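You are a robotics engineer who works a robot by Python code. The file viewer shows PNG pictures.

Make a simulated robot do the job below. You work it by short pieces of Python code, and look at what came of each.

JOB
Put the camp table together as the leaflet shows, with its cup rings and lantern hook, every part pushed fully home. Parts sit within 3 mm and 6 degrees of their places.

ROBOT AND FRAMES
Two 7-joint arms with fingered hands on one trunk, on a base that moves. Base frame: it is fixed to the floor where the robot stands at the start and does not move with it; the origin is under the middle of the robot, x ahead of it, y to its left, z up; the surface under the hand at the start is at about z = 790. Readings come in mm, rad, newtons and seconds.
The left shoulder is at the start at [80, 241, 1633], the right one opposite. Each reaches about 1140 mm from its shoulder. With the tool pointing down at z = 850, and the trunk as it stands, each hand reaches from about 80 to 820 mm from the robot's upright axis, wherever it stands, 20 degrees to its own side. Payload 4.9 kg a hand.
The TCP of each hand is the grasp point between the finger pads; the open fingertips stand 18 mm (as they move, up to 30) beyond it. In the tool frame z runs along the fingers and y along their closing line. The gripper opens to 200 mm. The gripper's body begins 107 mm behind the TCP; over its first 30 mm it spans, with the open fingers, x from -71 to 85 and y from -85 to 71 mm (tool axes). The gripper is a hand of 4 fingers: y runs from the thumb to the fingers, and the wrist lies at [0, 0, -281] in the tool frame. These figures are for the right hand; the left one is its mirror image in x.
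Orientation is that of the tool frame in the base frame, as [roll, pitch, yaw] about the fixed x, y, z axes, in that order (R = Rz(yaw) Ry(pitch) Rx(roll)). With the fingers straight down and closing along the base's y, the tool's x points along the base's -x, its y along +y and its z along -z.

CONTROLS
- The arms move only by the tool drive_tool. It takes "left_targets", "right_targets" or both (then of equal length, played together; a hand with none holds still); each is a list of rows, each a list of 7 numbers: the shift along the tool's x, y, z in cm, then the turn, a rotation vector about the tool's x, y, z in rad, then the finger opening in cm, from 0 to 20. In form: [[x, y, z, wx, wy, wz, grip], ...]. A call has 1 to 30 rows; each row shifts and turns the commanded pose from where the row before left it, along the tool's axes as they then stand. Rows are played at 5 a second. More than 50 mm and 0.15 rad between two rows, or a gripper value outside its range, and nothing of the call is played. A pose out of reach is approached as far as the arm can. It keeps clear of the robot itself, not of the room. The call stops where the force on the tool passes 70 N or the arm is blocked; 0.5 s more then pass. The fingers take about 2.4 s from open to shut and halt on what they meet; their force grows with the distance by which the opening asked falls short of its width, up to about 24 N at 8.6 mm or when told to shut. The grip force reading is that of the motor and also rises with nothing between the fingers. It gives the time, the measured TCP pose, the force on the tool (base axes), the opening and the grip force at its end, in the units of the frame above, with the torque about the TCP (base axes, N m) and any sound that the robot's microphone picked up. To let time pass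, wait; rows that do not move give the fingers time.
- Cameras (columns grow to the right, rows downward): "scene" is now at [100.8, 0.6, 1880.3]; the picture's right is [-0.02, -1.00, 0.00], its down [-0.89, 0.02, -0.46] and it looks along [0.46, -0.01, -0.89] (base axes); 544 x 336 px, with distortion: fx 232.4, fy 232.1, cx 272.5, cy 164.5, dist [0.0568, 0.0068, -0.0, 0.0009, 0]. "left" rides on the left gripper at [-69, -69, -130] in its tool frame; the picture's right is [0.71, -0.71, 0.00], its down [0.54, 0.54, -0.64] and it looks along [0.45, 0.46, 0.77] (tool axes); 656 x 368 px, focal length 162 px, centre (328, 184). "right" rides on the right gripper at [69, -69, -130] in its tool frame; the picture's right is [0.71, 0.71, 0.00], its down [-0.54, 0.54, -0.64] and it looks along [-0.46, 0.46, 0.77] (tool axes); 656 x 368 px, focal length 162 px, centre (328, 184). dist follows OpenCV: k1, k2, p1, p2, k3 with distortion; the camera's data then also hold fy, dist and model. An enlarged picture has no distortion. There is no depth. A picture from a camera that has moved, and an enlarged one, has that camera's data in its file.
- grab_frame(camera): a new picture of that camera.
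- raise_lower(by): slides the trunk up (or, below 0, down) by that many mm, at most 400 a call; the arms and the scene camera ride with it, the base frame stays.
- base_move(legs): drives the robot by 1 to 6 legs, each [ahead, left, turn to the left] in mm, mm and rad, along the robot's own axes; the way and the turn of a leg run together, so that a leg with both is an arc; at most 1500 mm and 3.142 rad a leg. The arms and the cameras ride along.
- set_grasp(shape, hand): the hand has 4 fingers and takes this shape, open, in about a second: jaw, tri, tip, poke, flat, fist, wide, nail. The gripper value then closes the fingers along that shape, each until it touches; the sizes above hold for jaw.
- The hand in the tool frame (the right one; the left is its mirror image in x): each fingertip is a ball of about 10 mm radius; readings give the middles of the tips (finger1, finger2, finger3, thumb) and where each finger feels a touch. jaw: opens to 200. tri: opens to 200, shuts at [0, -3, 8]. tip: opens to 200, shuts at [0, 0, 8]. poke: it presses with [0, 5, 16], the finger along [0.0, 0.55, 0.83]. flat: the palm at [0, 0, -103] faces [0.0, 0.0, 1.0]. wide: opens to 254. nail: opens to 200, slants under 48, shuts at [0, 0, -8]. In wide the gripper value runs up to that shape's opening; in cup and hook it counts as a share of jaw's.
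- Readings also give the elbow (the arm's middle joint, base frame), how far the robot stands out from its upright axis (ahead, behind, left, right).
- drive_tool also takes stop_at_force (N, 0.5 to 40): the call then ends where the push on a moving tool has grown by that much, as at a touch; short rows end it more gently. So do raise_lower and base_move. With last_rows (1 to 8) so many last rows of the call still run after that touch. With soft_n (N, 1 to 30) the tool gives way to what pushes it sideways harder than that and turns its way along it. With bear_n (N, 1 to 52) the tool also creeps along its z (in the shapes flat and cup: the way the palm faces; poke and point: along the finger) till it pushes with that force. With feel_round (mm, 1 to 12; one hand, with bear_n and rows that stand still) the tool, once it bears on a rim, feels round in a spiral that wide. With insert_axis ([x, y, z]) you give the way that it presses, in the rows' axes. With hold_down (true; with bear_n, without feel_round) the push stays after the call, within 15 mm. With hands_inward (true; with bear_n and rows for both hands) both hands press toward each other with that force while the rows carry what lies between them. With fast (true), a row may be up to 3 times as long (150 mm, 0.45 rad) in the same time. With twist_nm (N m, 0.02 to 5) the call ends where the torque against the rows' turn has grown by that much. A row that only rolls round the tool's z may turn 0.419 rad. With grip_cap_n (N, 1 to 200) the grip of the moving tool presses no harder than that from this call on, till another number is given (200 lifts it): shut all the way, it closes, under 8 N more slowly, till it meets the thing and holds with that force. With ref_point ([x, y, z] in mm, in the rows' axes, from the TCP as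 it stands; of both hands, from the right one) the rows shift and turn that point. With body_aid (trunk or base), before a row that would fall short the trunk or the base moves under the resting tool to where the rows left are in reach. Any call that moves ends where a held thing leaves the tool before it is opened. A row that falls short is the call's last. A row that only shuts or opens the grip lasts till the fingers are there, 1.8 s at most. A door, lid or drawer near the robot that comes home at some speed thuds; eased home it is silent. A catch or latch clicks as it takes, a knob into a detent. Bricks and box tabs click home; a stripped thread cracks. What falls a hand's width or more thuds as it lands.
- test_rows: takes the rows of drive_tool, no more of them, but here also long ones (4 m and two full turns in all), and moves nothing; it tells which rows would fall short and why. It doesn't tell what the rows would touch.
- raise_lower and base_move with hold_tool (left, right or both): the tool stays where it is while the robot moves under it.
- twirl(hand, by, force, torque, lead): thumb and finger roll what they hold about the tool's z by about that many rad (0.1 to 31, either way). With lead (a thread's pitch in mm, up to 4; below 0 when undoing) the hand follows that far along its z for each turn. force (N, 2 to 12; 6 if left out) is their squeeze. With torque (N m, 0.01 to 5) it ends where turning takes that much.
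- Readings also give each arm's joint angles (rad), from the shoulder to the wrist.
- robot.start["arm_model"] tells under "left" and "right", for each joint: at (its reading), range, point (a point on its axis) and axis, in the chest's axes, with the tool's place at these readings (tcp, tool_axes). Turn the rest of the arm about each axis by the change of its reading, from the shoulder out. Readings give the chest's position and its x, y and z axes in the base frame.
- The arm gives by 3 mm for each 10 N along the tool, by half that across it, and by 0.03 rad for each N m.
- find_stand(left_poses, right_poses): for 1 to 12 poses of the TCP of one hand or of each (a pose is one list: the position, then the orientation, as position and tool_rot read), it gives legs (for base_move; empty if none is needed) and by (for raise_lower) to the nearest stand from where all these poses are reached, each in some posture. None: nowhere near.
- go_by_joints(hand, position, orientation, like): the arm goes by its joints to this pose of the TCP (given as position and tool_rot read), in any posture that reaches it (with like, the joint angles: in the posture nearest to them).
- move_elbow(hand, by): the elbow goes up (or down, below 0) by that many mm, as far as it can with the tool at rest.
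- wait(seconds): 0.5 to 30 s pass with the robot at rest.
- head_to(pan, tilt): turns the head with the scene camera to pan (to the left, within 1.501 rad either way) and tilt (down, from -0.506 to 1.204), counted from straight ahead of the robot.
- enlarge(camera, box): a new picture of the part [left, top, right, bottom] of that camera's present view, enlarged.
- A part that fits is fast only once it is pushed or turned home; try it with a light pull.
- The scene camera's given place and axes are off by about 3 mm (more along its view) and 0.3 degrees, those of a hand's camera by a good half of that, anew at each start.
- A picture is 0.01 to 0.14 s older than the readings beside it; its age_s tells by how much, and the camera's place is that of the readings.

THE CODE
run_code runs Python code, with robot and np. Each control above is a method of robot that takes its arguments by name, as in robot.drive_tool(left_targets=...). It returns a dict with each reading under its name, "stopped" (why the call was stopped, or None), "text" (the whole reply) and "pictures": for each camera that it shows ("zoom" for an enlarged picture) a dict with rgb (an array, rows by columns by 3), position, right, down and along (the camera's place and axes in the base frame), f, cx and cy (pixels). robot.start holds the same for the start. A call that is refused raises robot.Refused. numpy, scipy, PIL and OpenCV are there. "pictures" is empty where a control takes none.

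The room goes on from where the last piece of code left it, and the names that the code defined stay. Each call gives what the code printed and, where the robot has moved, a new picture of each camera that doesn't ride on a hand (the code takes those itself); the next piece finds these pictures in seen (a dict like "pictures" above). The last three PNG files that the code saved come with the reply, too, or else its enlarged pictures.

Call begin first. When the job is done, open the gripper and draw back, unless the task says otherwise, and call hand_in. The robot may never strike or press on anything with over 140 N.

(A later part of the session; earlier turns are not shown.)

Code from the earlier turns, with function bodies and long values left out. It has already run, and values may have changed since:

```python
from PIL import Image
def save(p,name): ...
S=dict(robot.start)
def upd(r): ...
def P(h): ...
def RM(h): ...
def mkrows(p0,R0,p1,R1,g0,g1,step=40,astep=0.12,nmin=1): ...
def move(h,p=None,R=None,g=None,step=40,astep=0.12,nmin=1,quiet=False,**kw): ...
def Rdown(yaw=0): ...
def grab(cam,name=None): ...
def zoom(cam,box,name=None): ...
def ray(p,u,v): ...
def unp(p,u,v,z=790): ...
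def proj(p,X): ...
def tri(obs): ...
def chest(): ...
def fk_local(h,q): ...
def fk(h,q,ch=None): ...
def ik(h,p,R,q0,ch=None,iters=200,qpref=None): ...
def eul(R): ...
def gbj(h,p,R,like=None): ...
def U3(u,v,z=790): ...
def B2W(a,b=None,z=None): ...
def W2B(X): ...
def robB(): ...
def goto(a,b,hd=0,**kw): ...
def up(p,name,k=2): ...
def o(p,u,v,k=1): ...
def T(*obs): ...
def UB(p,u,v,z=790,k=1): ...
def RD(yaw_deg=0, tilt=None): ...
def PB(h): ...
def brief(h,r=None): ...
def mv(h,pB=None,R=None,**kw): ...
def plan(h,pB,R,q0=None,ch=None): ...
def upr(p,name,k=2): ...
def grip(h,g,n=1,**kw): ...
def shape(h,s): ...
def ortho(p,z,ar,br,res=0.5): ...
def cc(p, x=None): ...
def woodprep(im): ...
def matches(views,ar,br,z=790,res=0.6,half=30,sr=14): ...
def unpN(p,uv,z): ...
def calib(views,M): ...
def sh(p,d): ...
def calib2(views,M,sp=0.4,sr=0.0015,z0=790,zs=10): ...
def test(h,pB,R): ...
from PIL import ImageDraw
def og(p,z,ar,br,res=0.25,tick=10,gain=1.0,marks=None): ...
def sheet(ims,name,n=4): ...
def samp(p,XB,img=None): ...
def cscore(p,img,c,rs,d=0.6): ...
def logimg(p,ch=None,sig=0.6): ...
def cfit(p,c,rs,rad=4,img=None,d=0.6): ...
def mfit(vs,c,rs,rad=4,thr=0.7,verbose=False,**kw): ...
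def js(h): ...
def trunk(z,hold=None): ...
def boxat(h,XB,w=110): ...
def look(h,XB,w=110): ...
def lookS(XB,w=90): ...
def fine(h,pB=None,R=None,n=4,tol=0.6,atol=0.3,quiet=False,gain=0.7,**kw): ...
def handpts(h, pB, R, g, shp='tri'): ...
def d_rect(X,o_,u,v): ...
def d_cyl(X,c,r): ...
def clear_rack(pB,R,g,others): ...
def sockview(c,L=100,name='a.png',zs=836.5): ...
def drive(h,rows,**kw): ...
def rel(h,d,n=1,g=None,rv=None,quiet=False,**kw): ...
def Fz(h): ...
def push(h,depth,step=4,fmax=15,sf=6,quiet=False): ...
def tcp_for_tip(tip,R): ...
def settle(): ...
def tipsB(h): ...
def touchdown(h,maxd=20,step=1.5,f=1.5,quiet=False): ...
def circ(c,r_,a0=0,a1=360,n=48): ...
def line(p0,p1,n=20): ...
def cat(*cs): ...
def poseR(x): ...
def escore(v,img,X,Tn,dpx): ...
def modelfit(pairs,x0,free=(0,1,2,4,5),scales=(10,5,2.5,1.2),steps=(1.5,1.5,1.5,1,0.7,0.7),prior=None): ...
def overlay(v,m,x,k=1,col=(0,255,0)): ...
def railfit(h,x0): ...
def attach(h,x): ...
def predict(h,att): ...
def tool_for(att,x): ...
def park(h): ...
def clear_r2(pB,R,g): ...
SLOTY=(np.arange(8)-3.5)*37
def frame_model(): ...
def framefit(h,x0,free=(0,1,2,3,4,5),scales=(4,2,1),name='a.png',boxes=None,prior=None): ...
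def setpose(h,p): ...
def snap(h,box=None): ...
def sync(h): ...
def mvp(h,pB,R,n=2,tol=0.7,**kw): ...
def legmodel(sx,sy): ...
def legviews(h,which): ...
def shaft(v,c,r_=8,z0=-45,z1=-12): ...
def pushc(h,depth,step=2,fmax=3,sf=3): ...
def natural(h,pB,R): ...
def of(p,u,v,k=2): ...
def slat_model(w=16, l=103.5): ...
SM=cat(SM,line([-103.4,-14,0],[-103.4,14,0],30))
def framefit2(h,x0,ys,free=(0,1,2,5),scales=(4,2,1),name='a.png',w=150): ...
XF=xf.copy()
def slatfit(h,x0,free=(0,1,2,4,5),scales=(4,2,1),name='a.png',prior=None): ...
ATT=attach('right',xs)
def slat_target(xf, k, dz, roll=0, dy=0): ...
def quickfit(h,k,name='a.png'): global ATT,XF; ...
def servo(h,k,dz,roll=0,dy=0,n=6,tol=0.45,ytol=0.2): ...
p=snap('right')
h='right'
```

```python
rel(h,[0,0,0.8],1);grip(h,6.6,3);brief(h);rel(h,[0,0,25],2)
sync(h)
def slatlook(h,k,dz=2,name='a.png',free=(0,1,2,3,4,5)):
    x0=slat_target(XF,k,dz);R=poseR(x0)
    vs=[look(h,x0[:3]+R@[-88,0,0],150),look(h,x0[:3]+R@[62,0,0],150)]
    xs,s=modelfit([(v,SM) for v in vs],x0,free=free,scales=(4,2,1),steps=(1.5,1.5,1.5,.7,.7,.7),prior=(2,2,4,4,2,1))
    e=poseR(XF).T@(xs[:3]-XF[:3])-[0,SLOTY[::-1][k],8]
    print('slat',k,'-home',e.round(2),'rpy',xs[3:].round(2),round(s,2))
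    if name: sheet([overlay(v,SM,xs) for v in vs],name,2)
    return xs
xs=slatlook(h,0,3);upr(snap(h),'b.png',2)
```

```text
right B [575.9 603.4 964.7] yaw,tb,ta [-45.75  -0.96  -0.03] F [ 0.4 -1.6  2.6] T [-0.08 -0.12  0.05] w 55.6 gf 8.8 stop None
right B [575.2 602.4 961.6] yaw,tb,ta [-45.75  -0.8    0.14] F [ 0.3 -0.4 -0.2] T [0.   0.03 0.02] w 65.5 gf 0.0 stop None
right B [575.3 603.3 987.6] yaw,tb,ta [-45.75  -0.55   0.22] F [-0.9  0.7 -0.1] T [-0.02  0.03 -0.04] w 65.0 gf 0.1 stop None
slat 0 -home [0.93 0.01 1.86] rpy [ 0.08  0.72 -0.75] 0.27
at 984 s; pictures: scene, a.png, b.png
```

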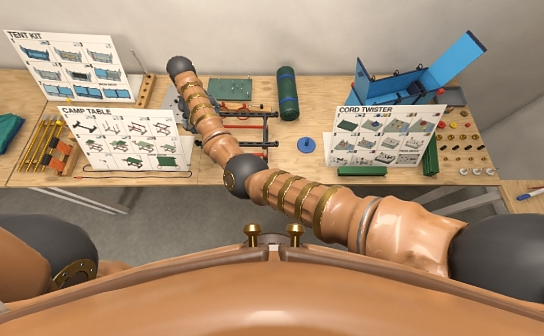

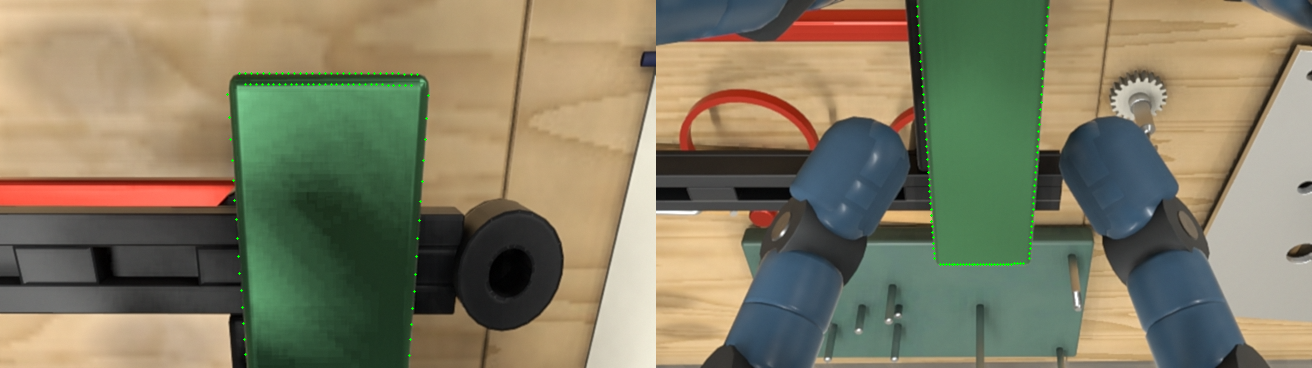

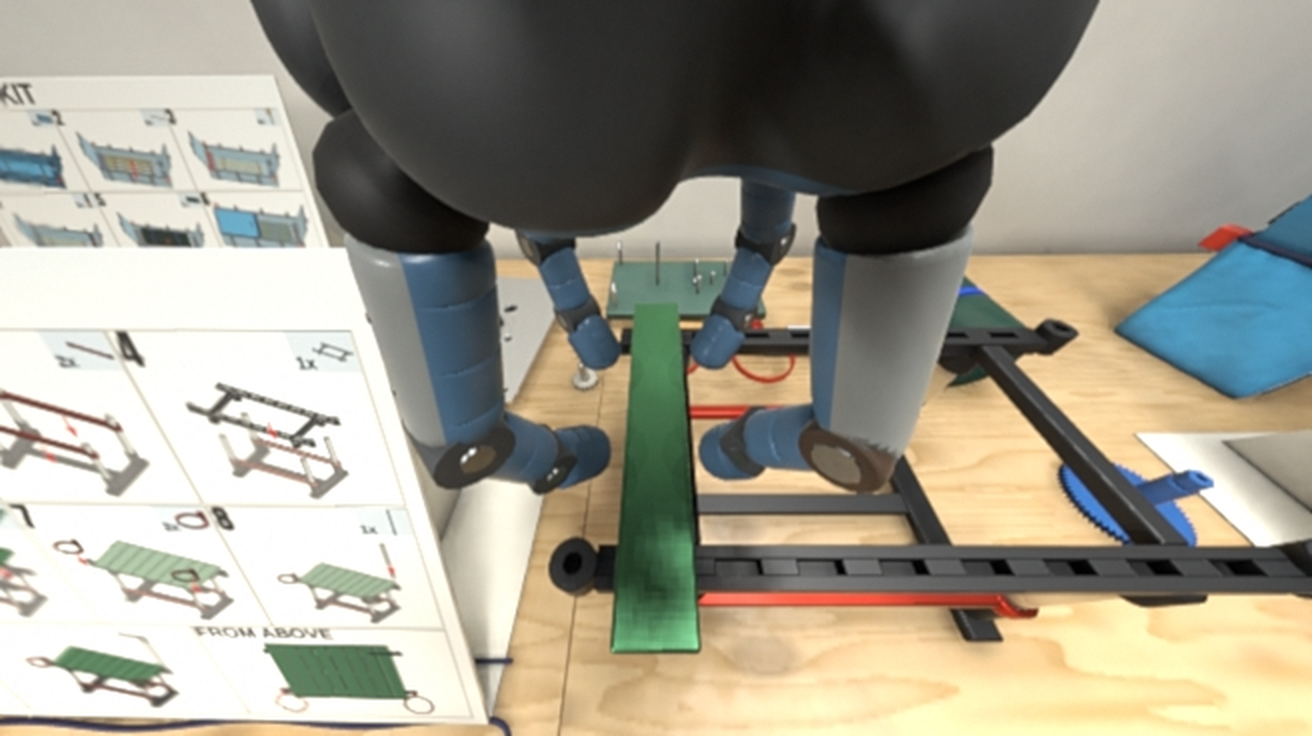

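```python
grip(h,0.5,3,grip_cap_n=200);brief(h);print(tipsB(h).round(1))
c=slat_target(XF,0,0)[:3]
mvp(h,[c[0],c[1]-2,954+17+8],RD(-45.8))
heard=pushc(h,14,step=2,fmax=9,sf=5);print(heard)
```

```text
right B [575.1 603.7 987.2] yaw,tb,ta [-45.81  -0.67   0.1 ] F [-0.6 -0.1 -0.2] T [-0.01  0.02 -0.03] w 6.4 gf 0.1 stop None
[[567.  612.6 979.4]
 [584.1 612.6 980.1]
 [583.5 595.  978.9]
 [566.9 594.7 979.5]]
right B [579.6 601.2 978.4] yaw,tb,ta [-45.78  -0.17   0.03] F [-0.2  0.6 -0.3] T [-0.   -0.02 -0.02] w 5.8 gf 0.0 stop None
  z [578.7 601.7 977.2] F [-0.3  0.2 -0.1] T [0.02 0.02 0.  ] 
  >> heard: snap
  z [578.9 601.8 974.8] F [-0.9 -1.7  2. ] T [-0.03  0.06 -0.01] 
  z [578.9 602.  975.1] F [0.2 0.3 0.6] T [0.02 0.01 0.01] STOP
['snap']
at 992 s; pictures: scene
```

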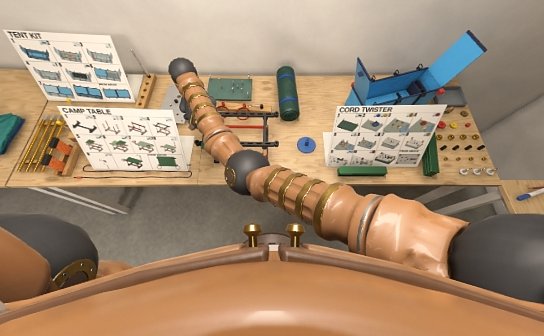

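```python
r=rel(h,[0,0,-1.5],2);r=rel(h,[0,0,-1.0],2);sync(h);brief(h)
rel(h,[0,0,20],1);grip(h,6.8,3);sync(h)
xs=slatlook(h,0,0)
```

```text
right B [577.7 601.4 975.3] yaw,tb,ta [-45.7   -0.15   0.22] F [0.7 0.1 2.5] T [ 0.04 -0.02  0.01] w 5.5 gf 0.1 stop None
right B [577.5 601.3 975. ] yaw,tb,ta [-45.7   -0.07   0.14] F [-0.5 -1.3  4.8] T [-0.05  0.06  0.01] w 5.4 gf 0.2 stop None
right B [578.8 602.  974.8] yaw,tb,ta [-45.72  -0.     0.09] F [-0.8 -1.   4.1] T [-0.04  0.04  0.03] w 5.4 gf 0.0 stop None
right B [577.2 602.4 993.4] yaw,tb,ta [-45.7   -0.15   0.22] F [ 0.1 -0.4  0.6] T [-0.02 -0.04  0.01] w 4.6 gf 0.2 stop None
slat 0 -home [-0.3  -0.34  3.14] rpy [ 0.12  0.85 -0.73] 0.28
at 997 s; pictures: scene, a.png
```

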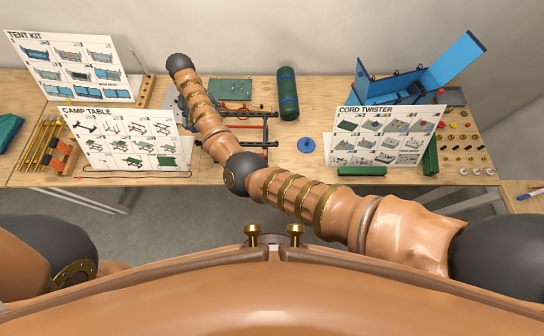

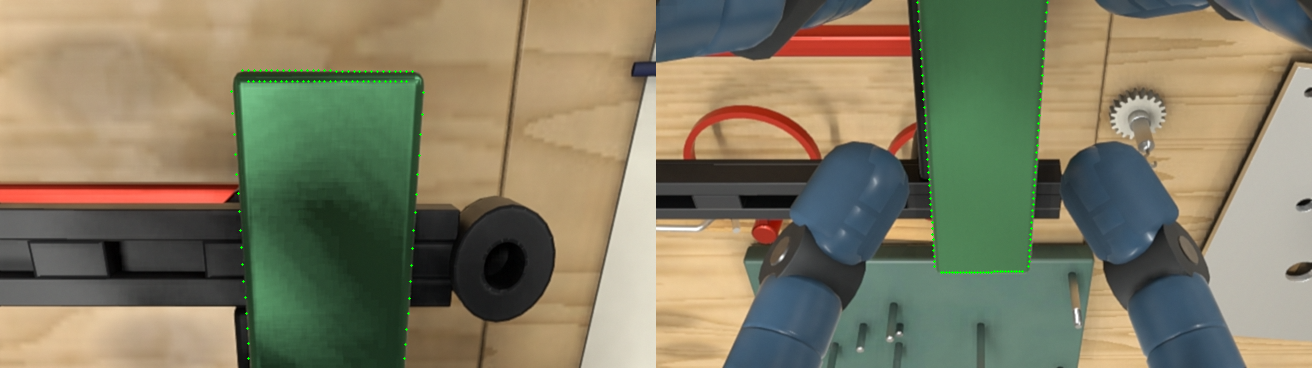

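```python
mv(h,[560,560,1020],RD(-45));mv(h,[360,430,1010],RD(-30));mv(h,[350,420,860],RD(-20));js(h)
sync(h)
p=snap(h);upr(p,'b.png',2)
v1=look(h,np.array([495,595,950.]),70);v2=look(h,np.array([650,590,950.]),60)
x0=slat_target(XF,0,0)
sheet([v1['rgb'][::-1,::-1],v2['rgb'][::-1,::-1],overlay(v1,SM,x0)[::-1,::-1],overlay(v2,SM,x0)[::-1,::-1]],'a.png',2)
```

```text
right B [ 559.8  560.2 1018.4] yaw,tb,ta [-45.36  -0.31  -0.18] F [ 0.6 -0.5 -0.5] T [ 0.06 -0.01  0.02] w 67.8 gf 0.0 stop None
right B [ 358.9  428.5 1013.2] yaw,tb,ta [-29.83   0.3    0.28] F [ 0.1 -0.7  0.4] T [0.01 0.01 0.06] w 67.8 gf 0.1 stop None
right B [346.3 418.5 859.8] yaw,tb,ta [-20.37  -0.02  -0.29] F [ 0.3 -0.6  0.2] T [-0.04 -0.02 -0.01] w 67.8 gf 0.1 stop None
right [-1.681, 0.07, 0.951, 1.695, -0.059, -1.738, -0.506] elbow [  35.  148. 1116.]
at 1001 s; pictures: scene, b.png, a.png
```

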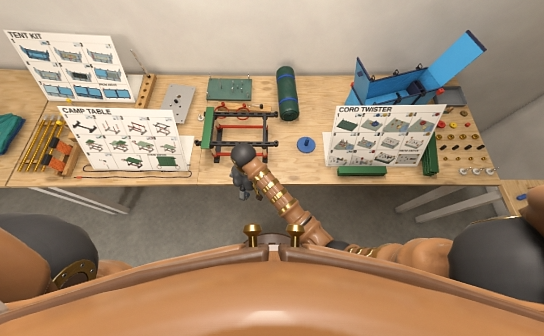

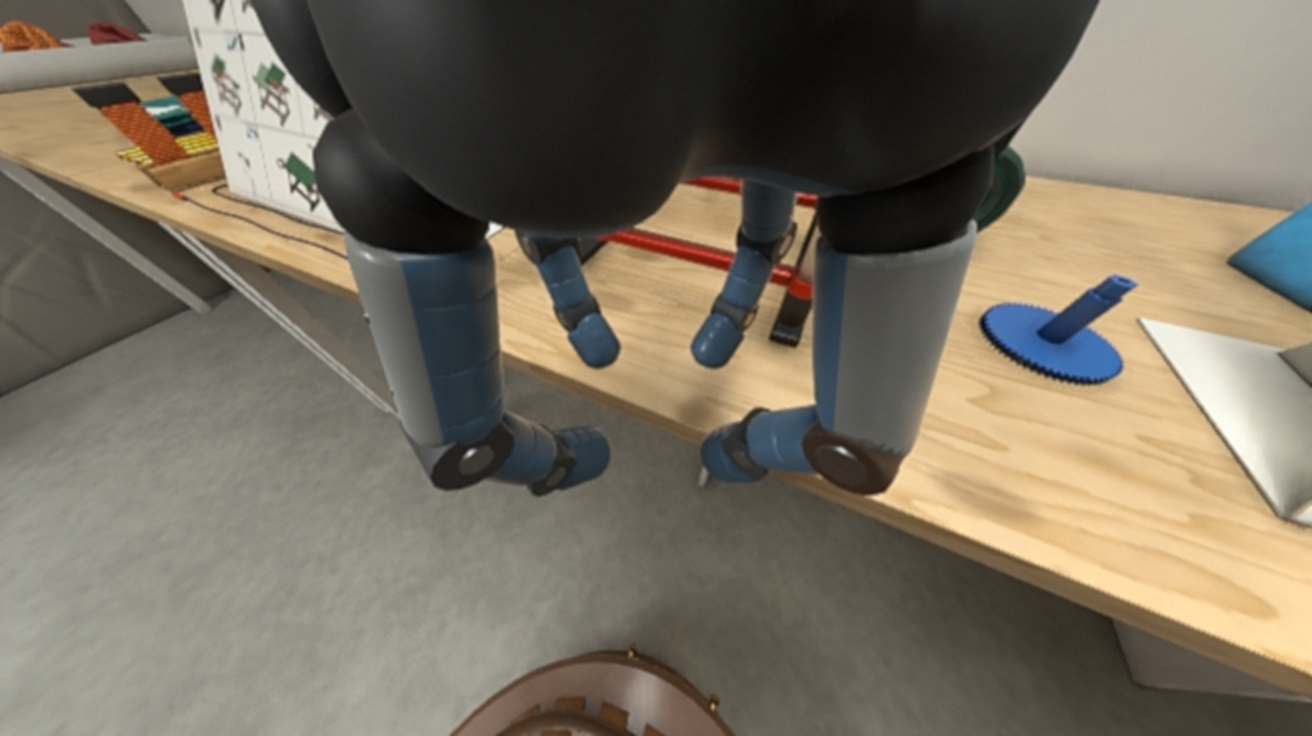

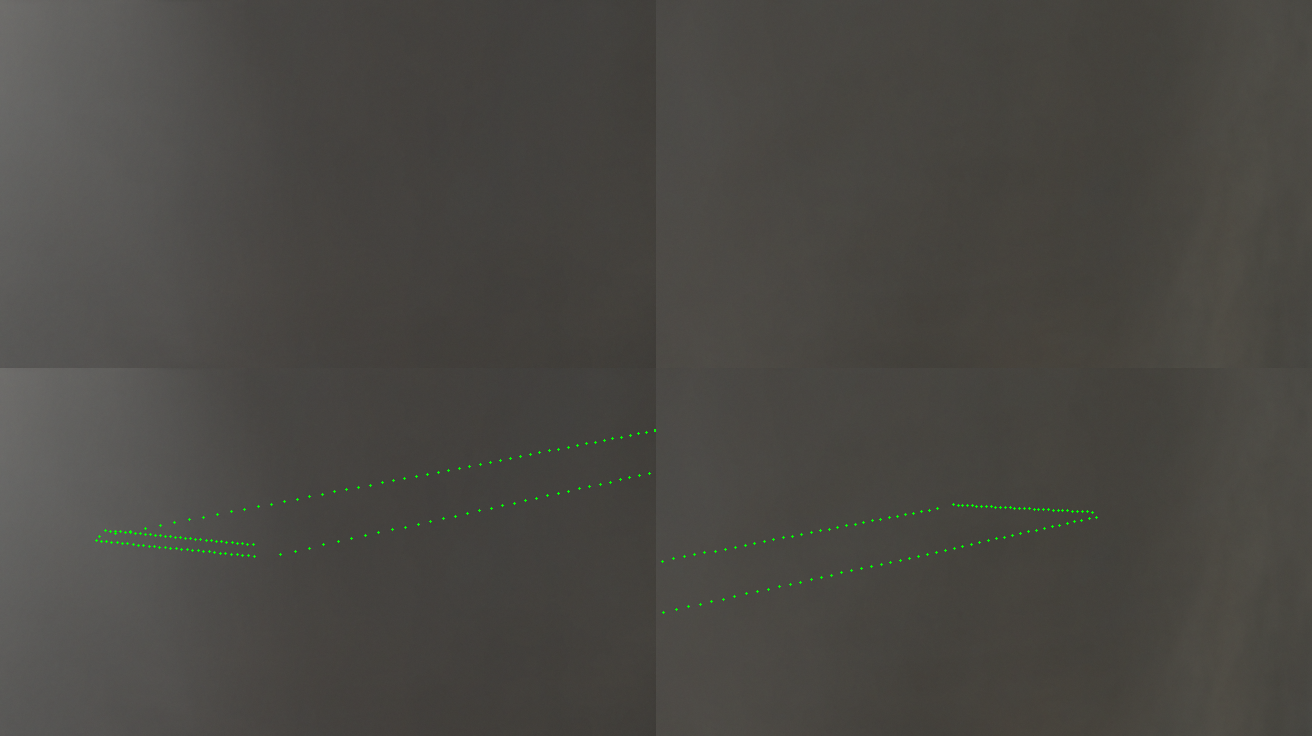

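```python
mv(h,[350,380,860],RD(-80));sync(h)
p=snap(h);upr(p,'b.png',2)
v1=look(h,np.array([495,595,950.]),110);v2=look(h,np.array([650,590,950.]),90)
x0=slat_target(XF,0,0)
sheet([v1['rgb'][::-1,::-1],v2['rgb'][::-1,::-1],overlay(v1,SM,x0)[::-1,::-1],overlay(v2,SM,x0)[::-1,::-1]],'a.png',2)
```

```text
right B [353.5 380.3 858. ] yaw,tb,ta [-79.85   0.26  -0.34] F [-0.3 -0.8 -0.4] T [ 0.   -0.01  0.01] w 67.8 gf 0.1 stop None
at 1005 s; pictures: scene, b.png, a.png
```

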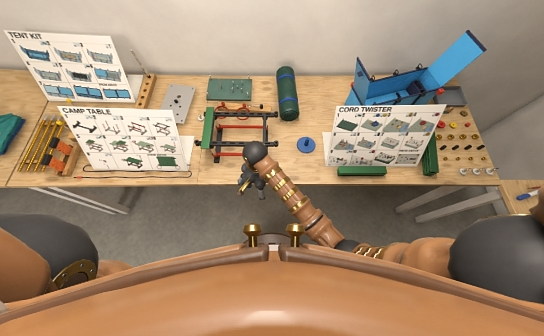

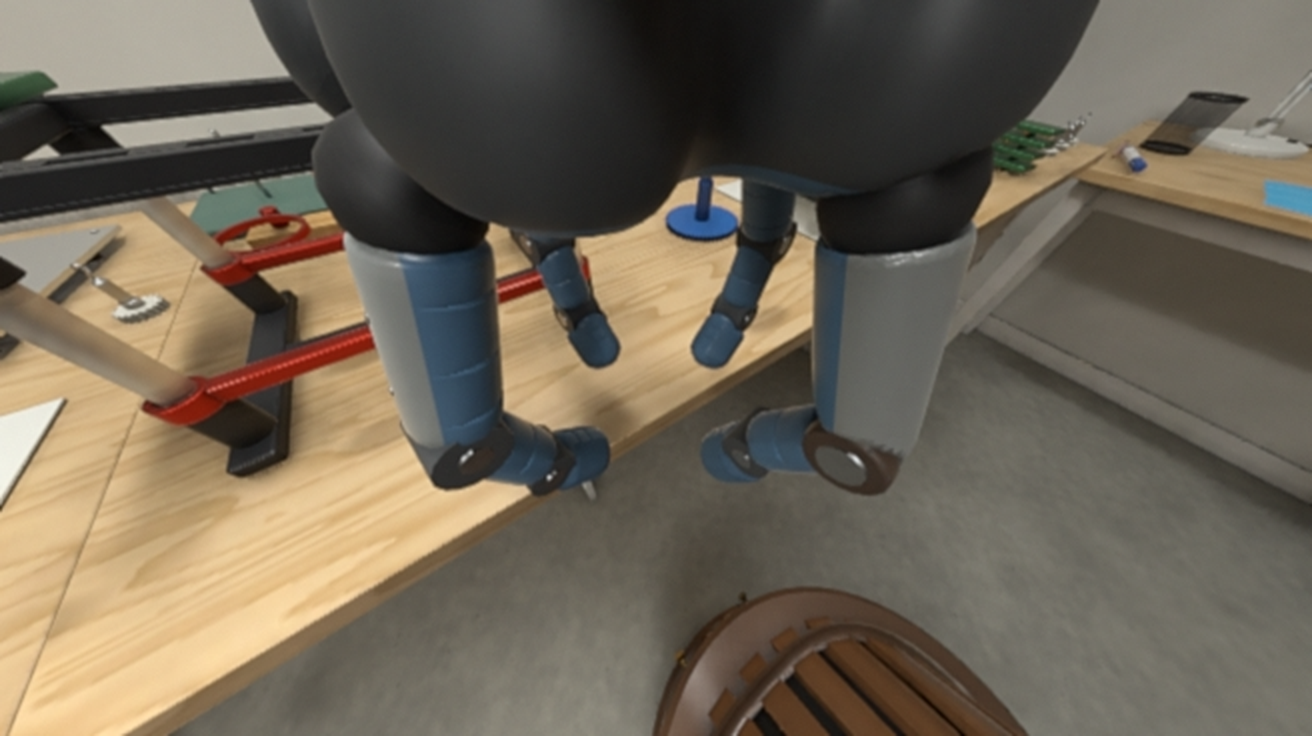

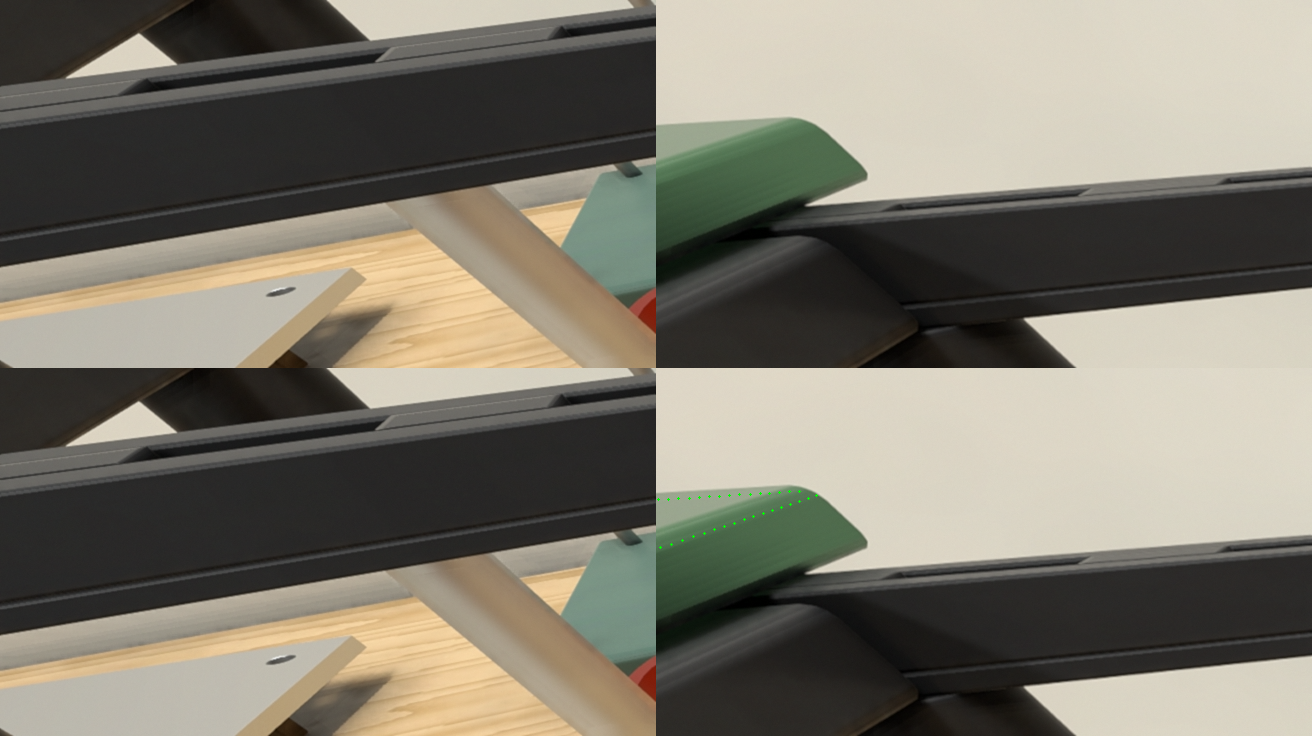

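```python
mv(h,[340,380,850],RD(-64));sync(h)
v1=look(h,np.array([495,590,950.]),100);v2=look(h,np.array([650,590,950.]),70)
def marks(v,pts,col=(255,0,255),flip=True):
    I=Image.fromarray(v['rgb'].copy());d=ImageDraw.Draw(I)
    for X in pts:
        u,w=proj(v,B2W(X));d.ellipse([u-1,w-1,u+1,w+1],fill=col)
    a=np.array(I);return a[::-1,::-1] if flip else a
Rf=poseR(XF);y=SLOTY[::-1][0]
pts=[XF[:3]+Rf@[x,y-17.25,z] for x in np.arange(-105,106,7) for z in (0,8)]+[XF[:3]+Rf@[sx,yy,0] for sx in(-84,-66,66,84) for yy in np.arange(40,112,6)]
sheet([v1['rgb'][::-1,::-1],v2['rgb'][::-1,::-1],marks(v1,pts),marks(v2,pts)],'a.png',2)
```

```text
right B [339.3 380.1 850.4] yaw,tb,ta [-63.98  -0.34  -0.09] F [ 0.7 -0.6  0.4] T [ 0.04 -0.03 -0.01] w 67.8 gf 0.1 stop None
at 1006 s; pictures: scene, a.png
```

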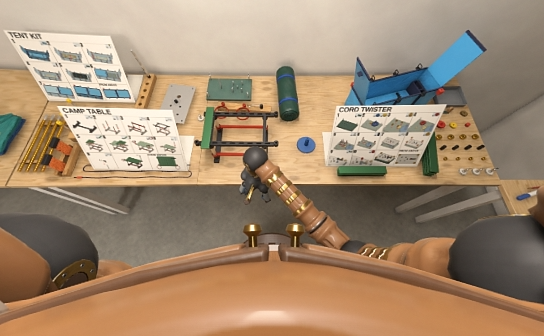

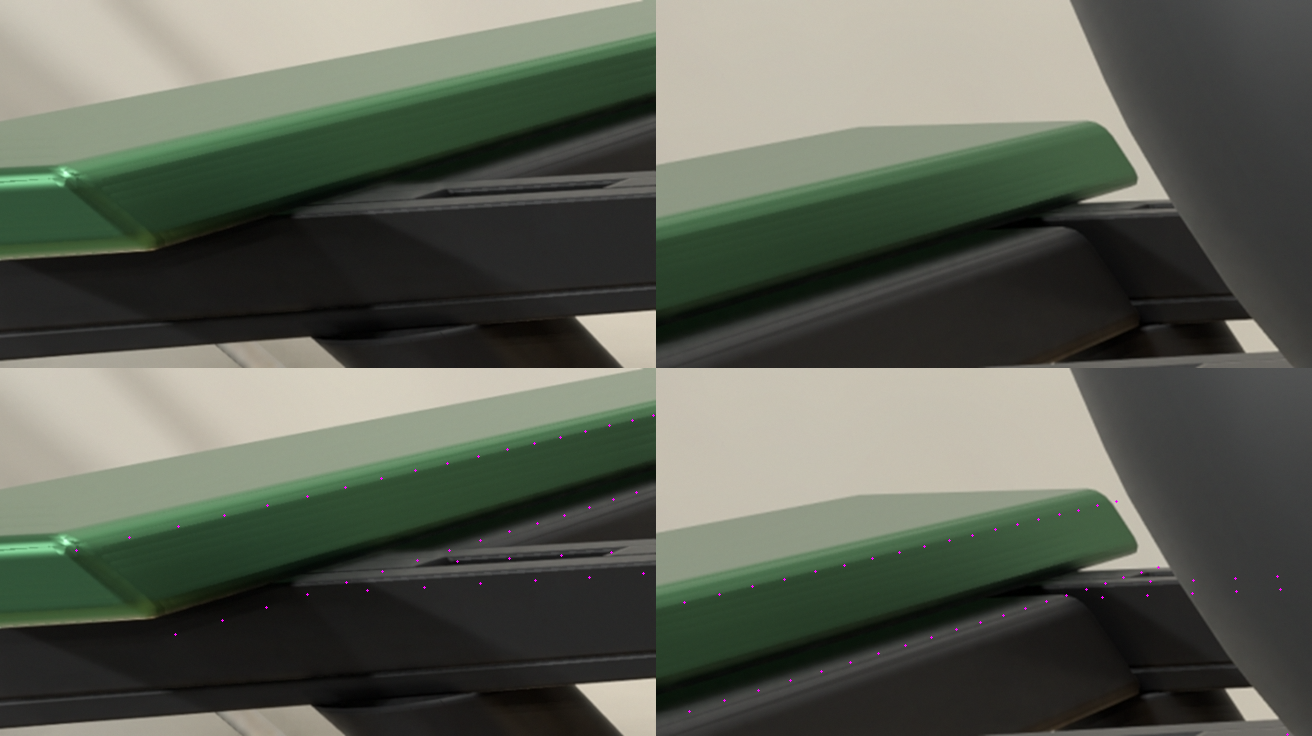

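```python
grip(h,6.8,1)
mv(h,[380,250,900],RD(-100));mv(h,[405,60,900],RD(-135));mvp(h,[415,-82,890],RD(-135));js(h)
x,vs=slatfit(h,[423.5,-82,837,0,0,-90],free=(0,1,2,5),prior=(5,5,2,1,1,2));upr(snap(h),'b.png',2)
```

```text
right B [379.3 249.6 900.2] yaw,tb,ta [-100.36   -0.31    0.53] F [ 0.2 -0.2 -0.9] T [-0.   -0.02  0.  ] w 67.8 gf 0.1 stop None
right B [406.9  61.1 899.3] yaw,tb,ta [-134.85    0.19    0.1 ] F [-0.4  0.6  0.4] T [ 0.    0.   -0.01] w 67.9 gf 0.0 stop None
right B [415.5 -82.6 889.9] yaw,tb,ta [-135.05    0.06   -0.61] F [-0.9 -0.6 -0.1] T [-0.04 -0.   -0.03] w 67.9 gf 0.0 stop None
right [-1.178, -0.239, 1.354, 1.845, 0.232, -1.782, 0.656] elbow [   4.  -16. 1122.]
slat [423.91 -82.42 836.26   0.     0.   -90.19] 0.305 rel [  8.4   0.1 -53.7]
at 1013 s; pictures: scene, a.png, b.png
```

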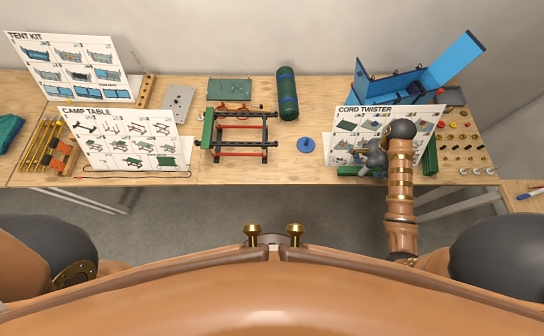

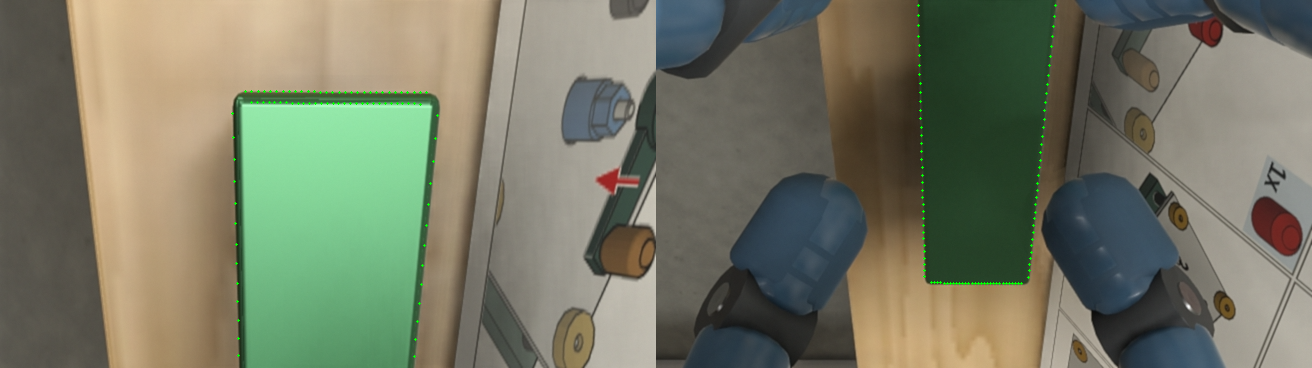

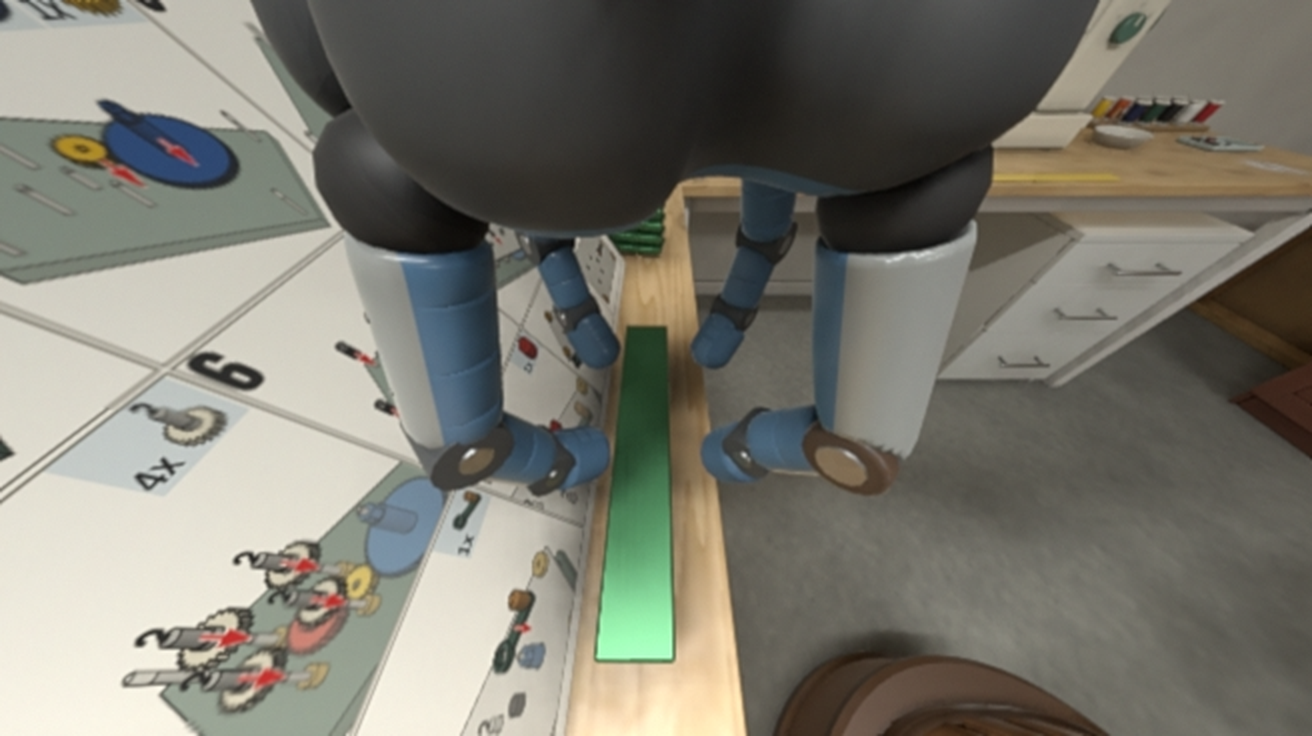

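```python
def pickslat(h,x,dz=8,g=6.6,tilt=None):
    global ATT
    R=RD(x[5]-45,tilt)
    grip(h,g,1)
    mvp(h,[x[0],x[1],x[2]+dz+18],R,stop_at_force=3)
    if S['stopped']: return None
    x1,_=slatfit(h,x,free=(0,1,5),prior=(3,3,2,1,1,1),scales=(2,1),name=None)
    mvp(h,[x1[0],x1[1],x[2]+dz],RD(x1[5]-45,tilt),n=3,tol=0.8,stop_at_force=2.5)
    if S['stopped']: return None
    x2,_=slatfit(h,x1,free=(0,1,5),prior=(3,3,2,1,1,1),scales=(2,1))
    return x2
def takeslat(h,x):
    global ATT
    grip(h,0,3,grip_cap_n=9);brief(h);print(tipsB(h).round(1))
    sync(h);ATT=attach(h,x)
    rel(h,[0,0,16],2);sync(h)
    xs,_=slatfit(h,predict(h,ATT),prior=(3,3,3,1,2,2),scales=(3,1.5,1));ATT=attach(h,xs);return xs
x[2]=837
x2=pickslat(h,x)
if x2 is not None and np.linalg.norm((x2[:2]-PB(h)[:2]))<1.8: xs=takeslat(h,x2)
```

```text
right B [424.4 -83.4 862.4] yaw,tb,ta [-135.26   -0.22   -0.3 ] F [-0.3 -0.2  0.4] T [-0.02  0.01 -0.03] w 65.3 gf 0.1 stop None
slat [423.57 -81.96 837.     0.     0.   -90.02] 0.236 rel [ -0.8   1.4 -25.4]
right B [423.5 -83.1 843.9] yaw,tb,ta [-135.25    0.     -0.35] F [ 0.2 -0.4 -0.3] T [-0.01  0.03  0.01] w 65.3 gf 0.0 stop None
slat [423.35 -82.62 837.     0.     0.   -90.08] 0.292 rel [-0.1  0.5 -6.9]
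right B [421.7 -82.7 843.5] yaw,tb,ta [-135.31   -0.06   -0.39] F [ 0.2 -0.4  0. ] T [ 0.02 -0.02  0.  ] w 52.5 gf 9.0 stop None
[[ 447.   -58.7  836.5]
 [ 446.1 -106.2  836.7]
 [ 396.7 -105.2  837.3]
 [ 398.6  -58.5  836.2]]
right B [422.1 -82.4 861. ] yaw,tb,ta [-135.31   -0.1    -0.35] F [-0.9  0.6  0.1] T [0.01 0.   0.03] w 51.7 gf 9.0 stop None
slat [425.28 -80.99 855.18   0.02  -0.43 -90.26] 0.304 rel [ 0.3  0.1 -5.8]
at 1025 s; pictures: scene, a.png
```

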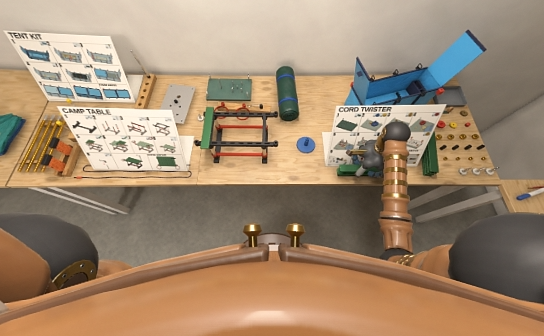

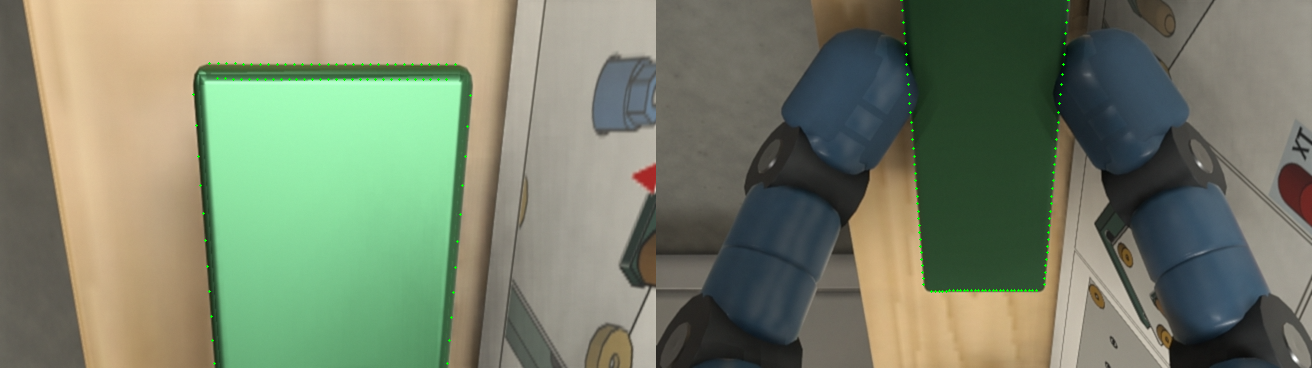

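```python
def carry1(h):
    mv(h,[410,-60,900],RD(-135),quiet=True);mv(h,[410,150,930],RD(-135),quiet=True);mv(h,[480,230,1010],RD(-90),quiet=True)
def overslot(h,k,roll,dz=30):
    xt=slat_target(XF,k,dz+25,0);pt,Rt=tool_for(ATT,xt);mv(h,pt,Rt,quiet=True)
    xt=slat_target(XF,k,dz,roll);pt,Rt=tool_for(ATT,xt);mv(h,pt,Rt,step=15,astep=0.06,stop_at_force=4)
carry1(h);overslot(h,1,13);js(h)
xs,xf=quickfit(h,1);upr(snap(h),'b.png',2)
```

```text
right B [577.7 561.7 988.2] yaw,tb,ta [-45.96  -0.04  13.32] F [0.4 0.5 0. ] T [-0.03  0.   -0.02] w 51.8 gf 8.9 stop None
right [-1.124, 0.766, 0.948, 1.187, -0.377, -1.611, -0.497] elbow [ 179.  366. 1254.]
  slat-home [ 0.2  -2.88 29.22] roll,pitch [13.27  0.37] dyaw -0.07 | frame [577.7 473.4 946.    0.    0.   -0.9] s 0.24 0.23
at 1034 s; pictures: scene, a.png, b.png
```

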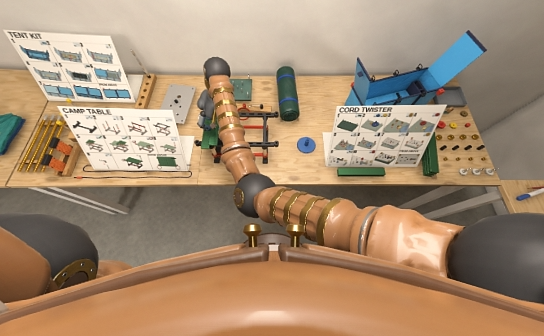

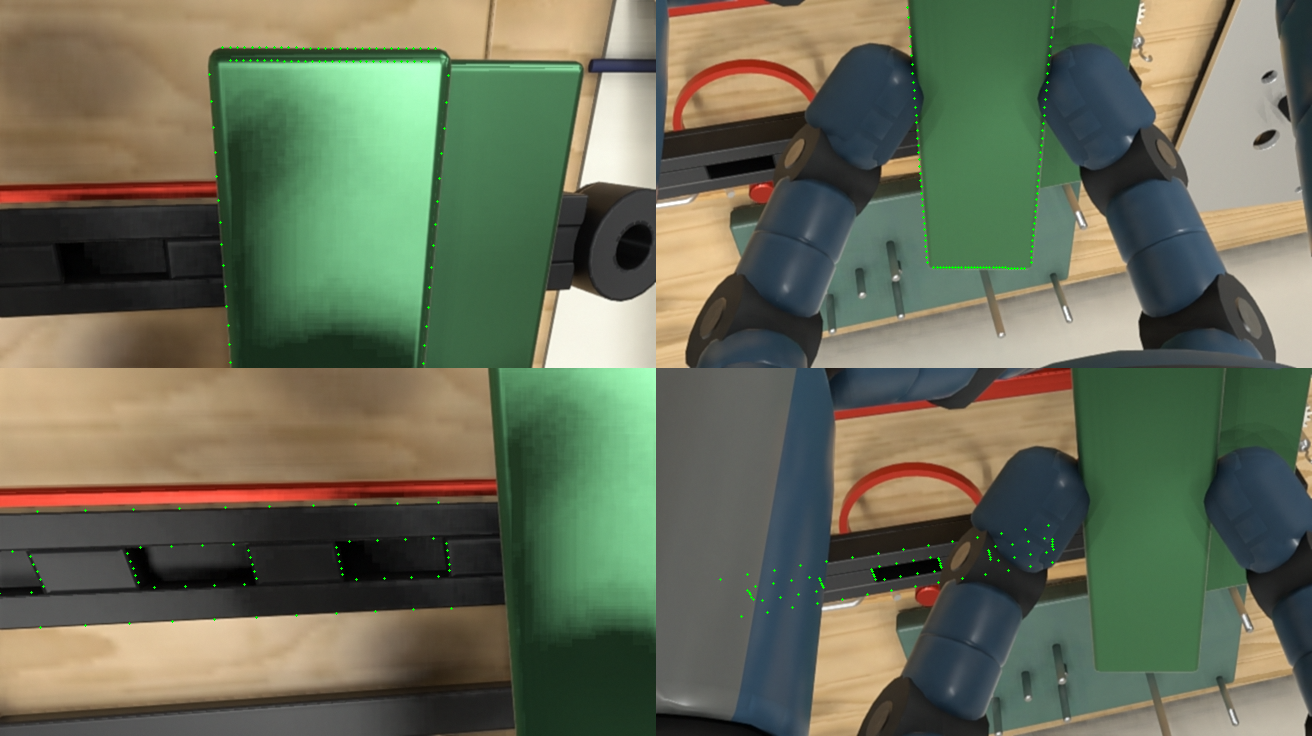

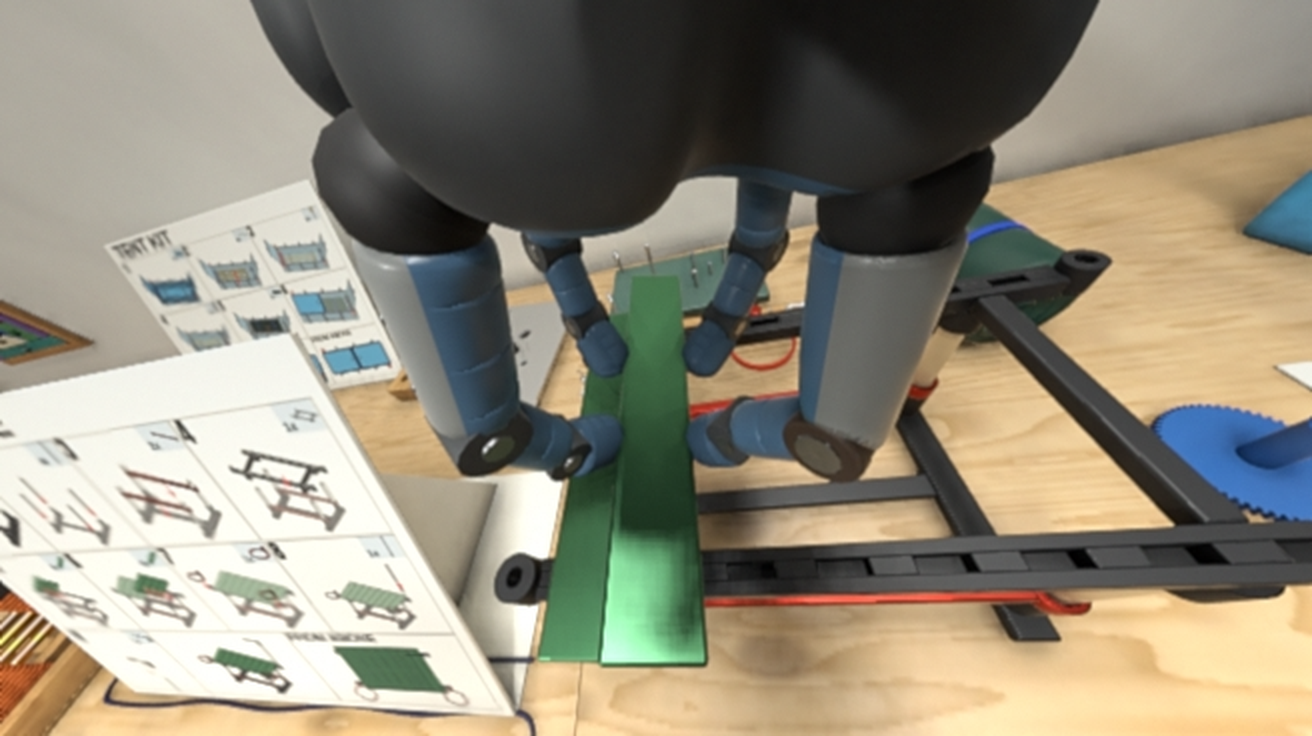

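```python
xs,xf=servo(h,1,12,13,-2.8,tol=0.5)
pushc(h,6,step=1.5,fmax=1.5,sf=2.5);xs,xf=quickfit(h,1);print(tipsB(h).round(1))
```

```text
slat-home [ 0.22 -3.09 29.49] roll,pitch [13.27  0.54] dyaw -0.06 | frame [577.8 473.5 945.9   0.    0.   -0.8] s 0.24 0.23
  slat-home [ 0.98 -1.75 11.63] roll,pitch [13.08  0.13] dyaw 0.25 | frame [578.4 473.  946.    0.    0.   -0.9] s 0.25 0.21
  slat-home [ 0.19 -2.79 12.7 ] roll,pitch [13.04 -0.05] dyaw -0.28 | frame [576.6 474.  945.2   0.    0.   -0.7] s 0.26 0.22
  slat-home [-0.35 -2.63 12.26] roll,pitch [12.98 -0.05] dyaw 0.2 | frame [577.  472.1 945.9   0.    0.   -0.9] s 0.25 0.21
  slat-home [ 0.2  -2.66 11.95] roll,pitch [12.87  0.22] dyaw -0.21 | frame [576.4 473.5 946.1   0.    0.   -0.8] s 0.26 0.21
  slat-home [ 0.23 -3.65 12.74] roll,pitch [12.93  0.71] dyaw -0.17 | frame [577.7 472.7 946.1   0.    0.   -0.8] s 0.26 0.22
  slat-home [ 0.06 -2.97 12.67] roll,pitch [12.78  0.25] dyaw 0.19 | frame [576.4 473.7 945.7   0.    0.   -0.8] s 0.26 0.21
  z [577.4 561.9 969.6] F [0.1 0.  0.3] T [ 0.02 -0.05 -0.01] STOP
  slat-home [ 0.22 -2.82 12.27] roll,pitch [12.79  0.39] dyaw 0.29 | frame [576.7 473.2 946.5   0.    0.   -0.9] s 0.26 0.21
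[[554.6 586.9 968.2]
 [602.  586.1 968.6]
 [601.7 539.  959.1]
 [553.9 539.7 957.9]]
at 1044 s; pictures: scene, a.png
```

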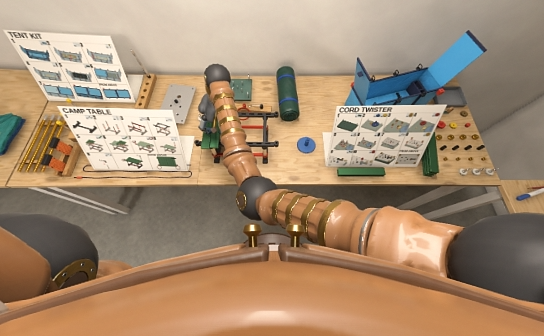

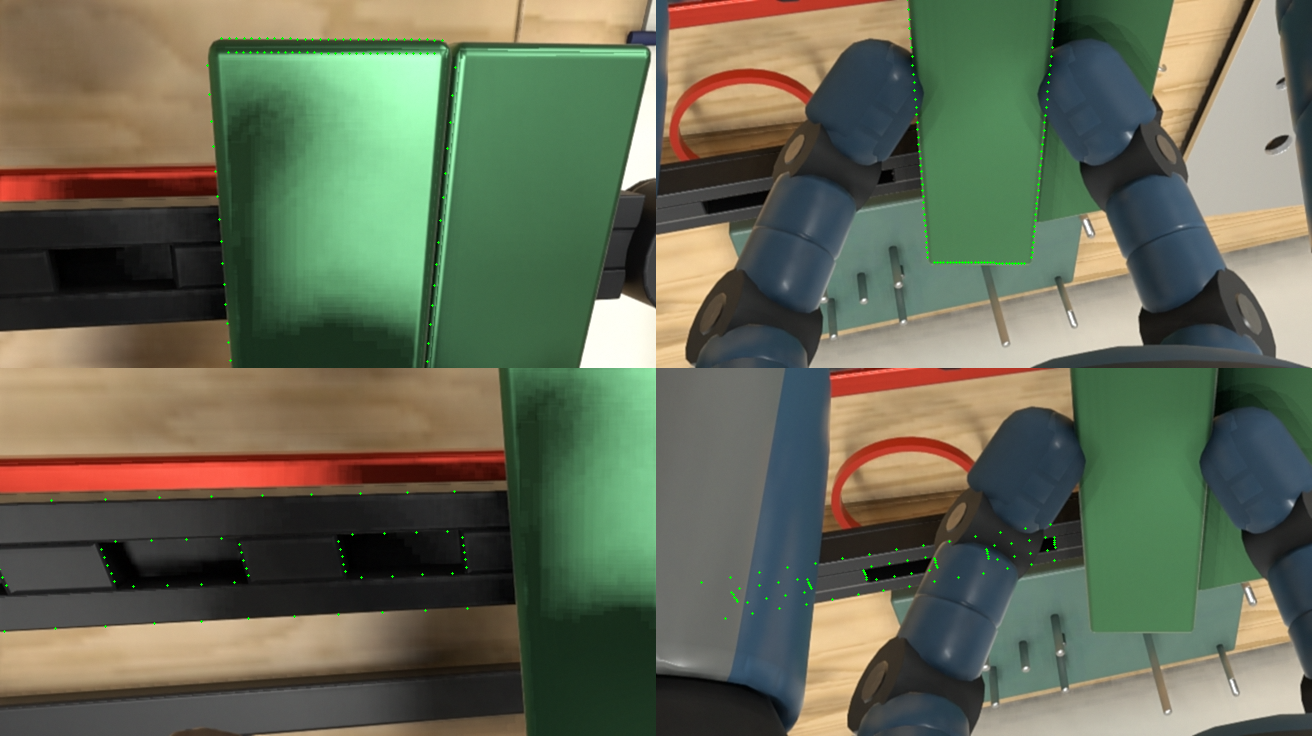

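```python
def ftmean(h,n=2):
    Fs=[];Ts=[]
    for i in range(n):
        upd(robot.wait(seconds=0.5));Fs.append(W2B(S[h+'_ft_force']));Ts.append(W2B(S[h+'_torque']))
    return np.mean(Fs,0),np.mean(Ts,0)
print(ftmean(h),ATT[0].round(1))
for i in range(3):
    rel(h,[0,0,-1],1,quiet=True);F,Tq=ftmean(h);setpose(h,grab(h));print(PB(h).round(1),F.round(1),Tq.round(3),S['right_touch'])
    if F[2]>2.5: break
xs,xf=quickfit(h,1);print(ATT[0].round(1),tipsB(h).round(1))
```

```text
(array([-0.68582879, -0.67426914, -0.85      ]), array([ 0.00285952, -0.00958244, -0.04      ])) [0.2 0.7 3.8]
[577.1 561.  970.5] [ 0.2 -0.7  2.7] [ 0.06   0.06  -0.015] [[30.5, -4.2, 10.1], [-5.3, 29.9, 7.9], [-29.0, 4.8, 7.3], [5.3, -29.0, 7.0]]
  slat-home [-0.4  -4.02 12.79] roll,pitch [12.93  1.11] dyaw 0.02 | frame [576.9 473.9 946.9   0.    0.   -0.7] s 0.26 0.21
[0.1 0.9 2.9] [[554.2 586.9 968.7]
 [601.4 585.7 968.7]
 [601.1 538.7 959.1]
 [553.3 539.3 957.9]]
at 1047 s; pictures: scene, a.png
```

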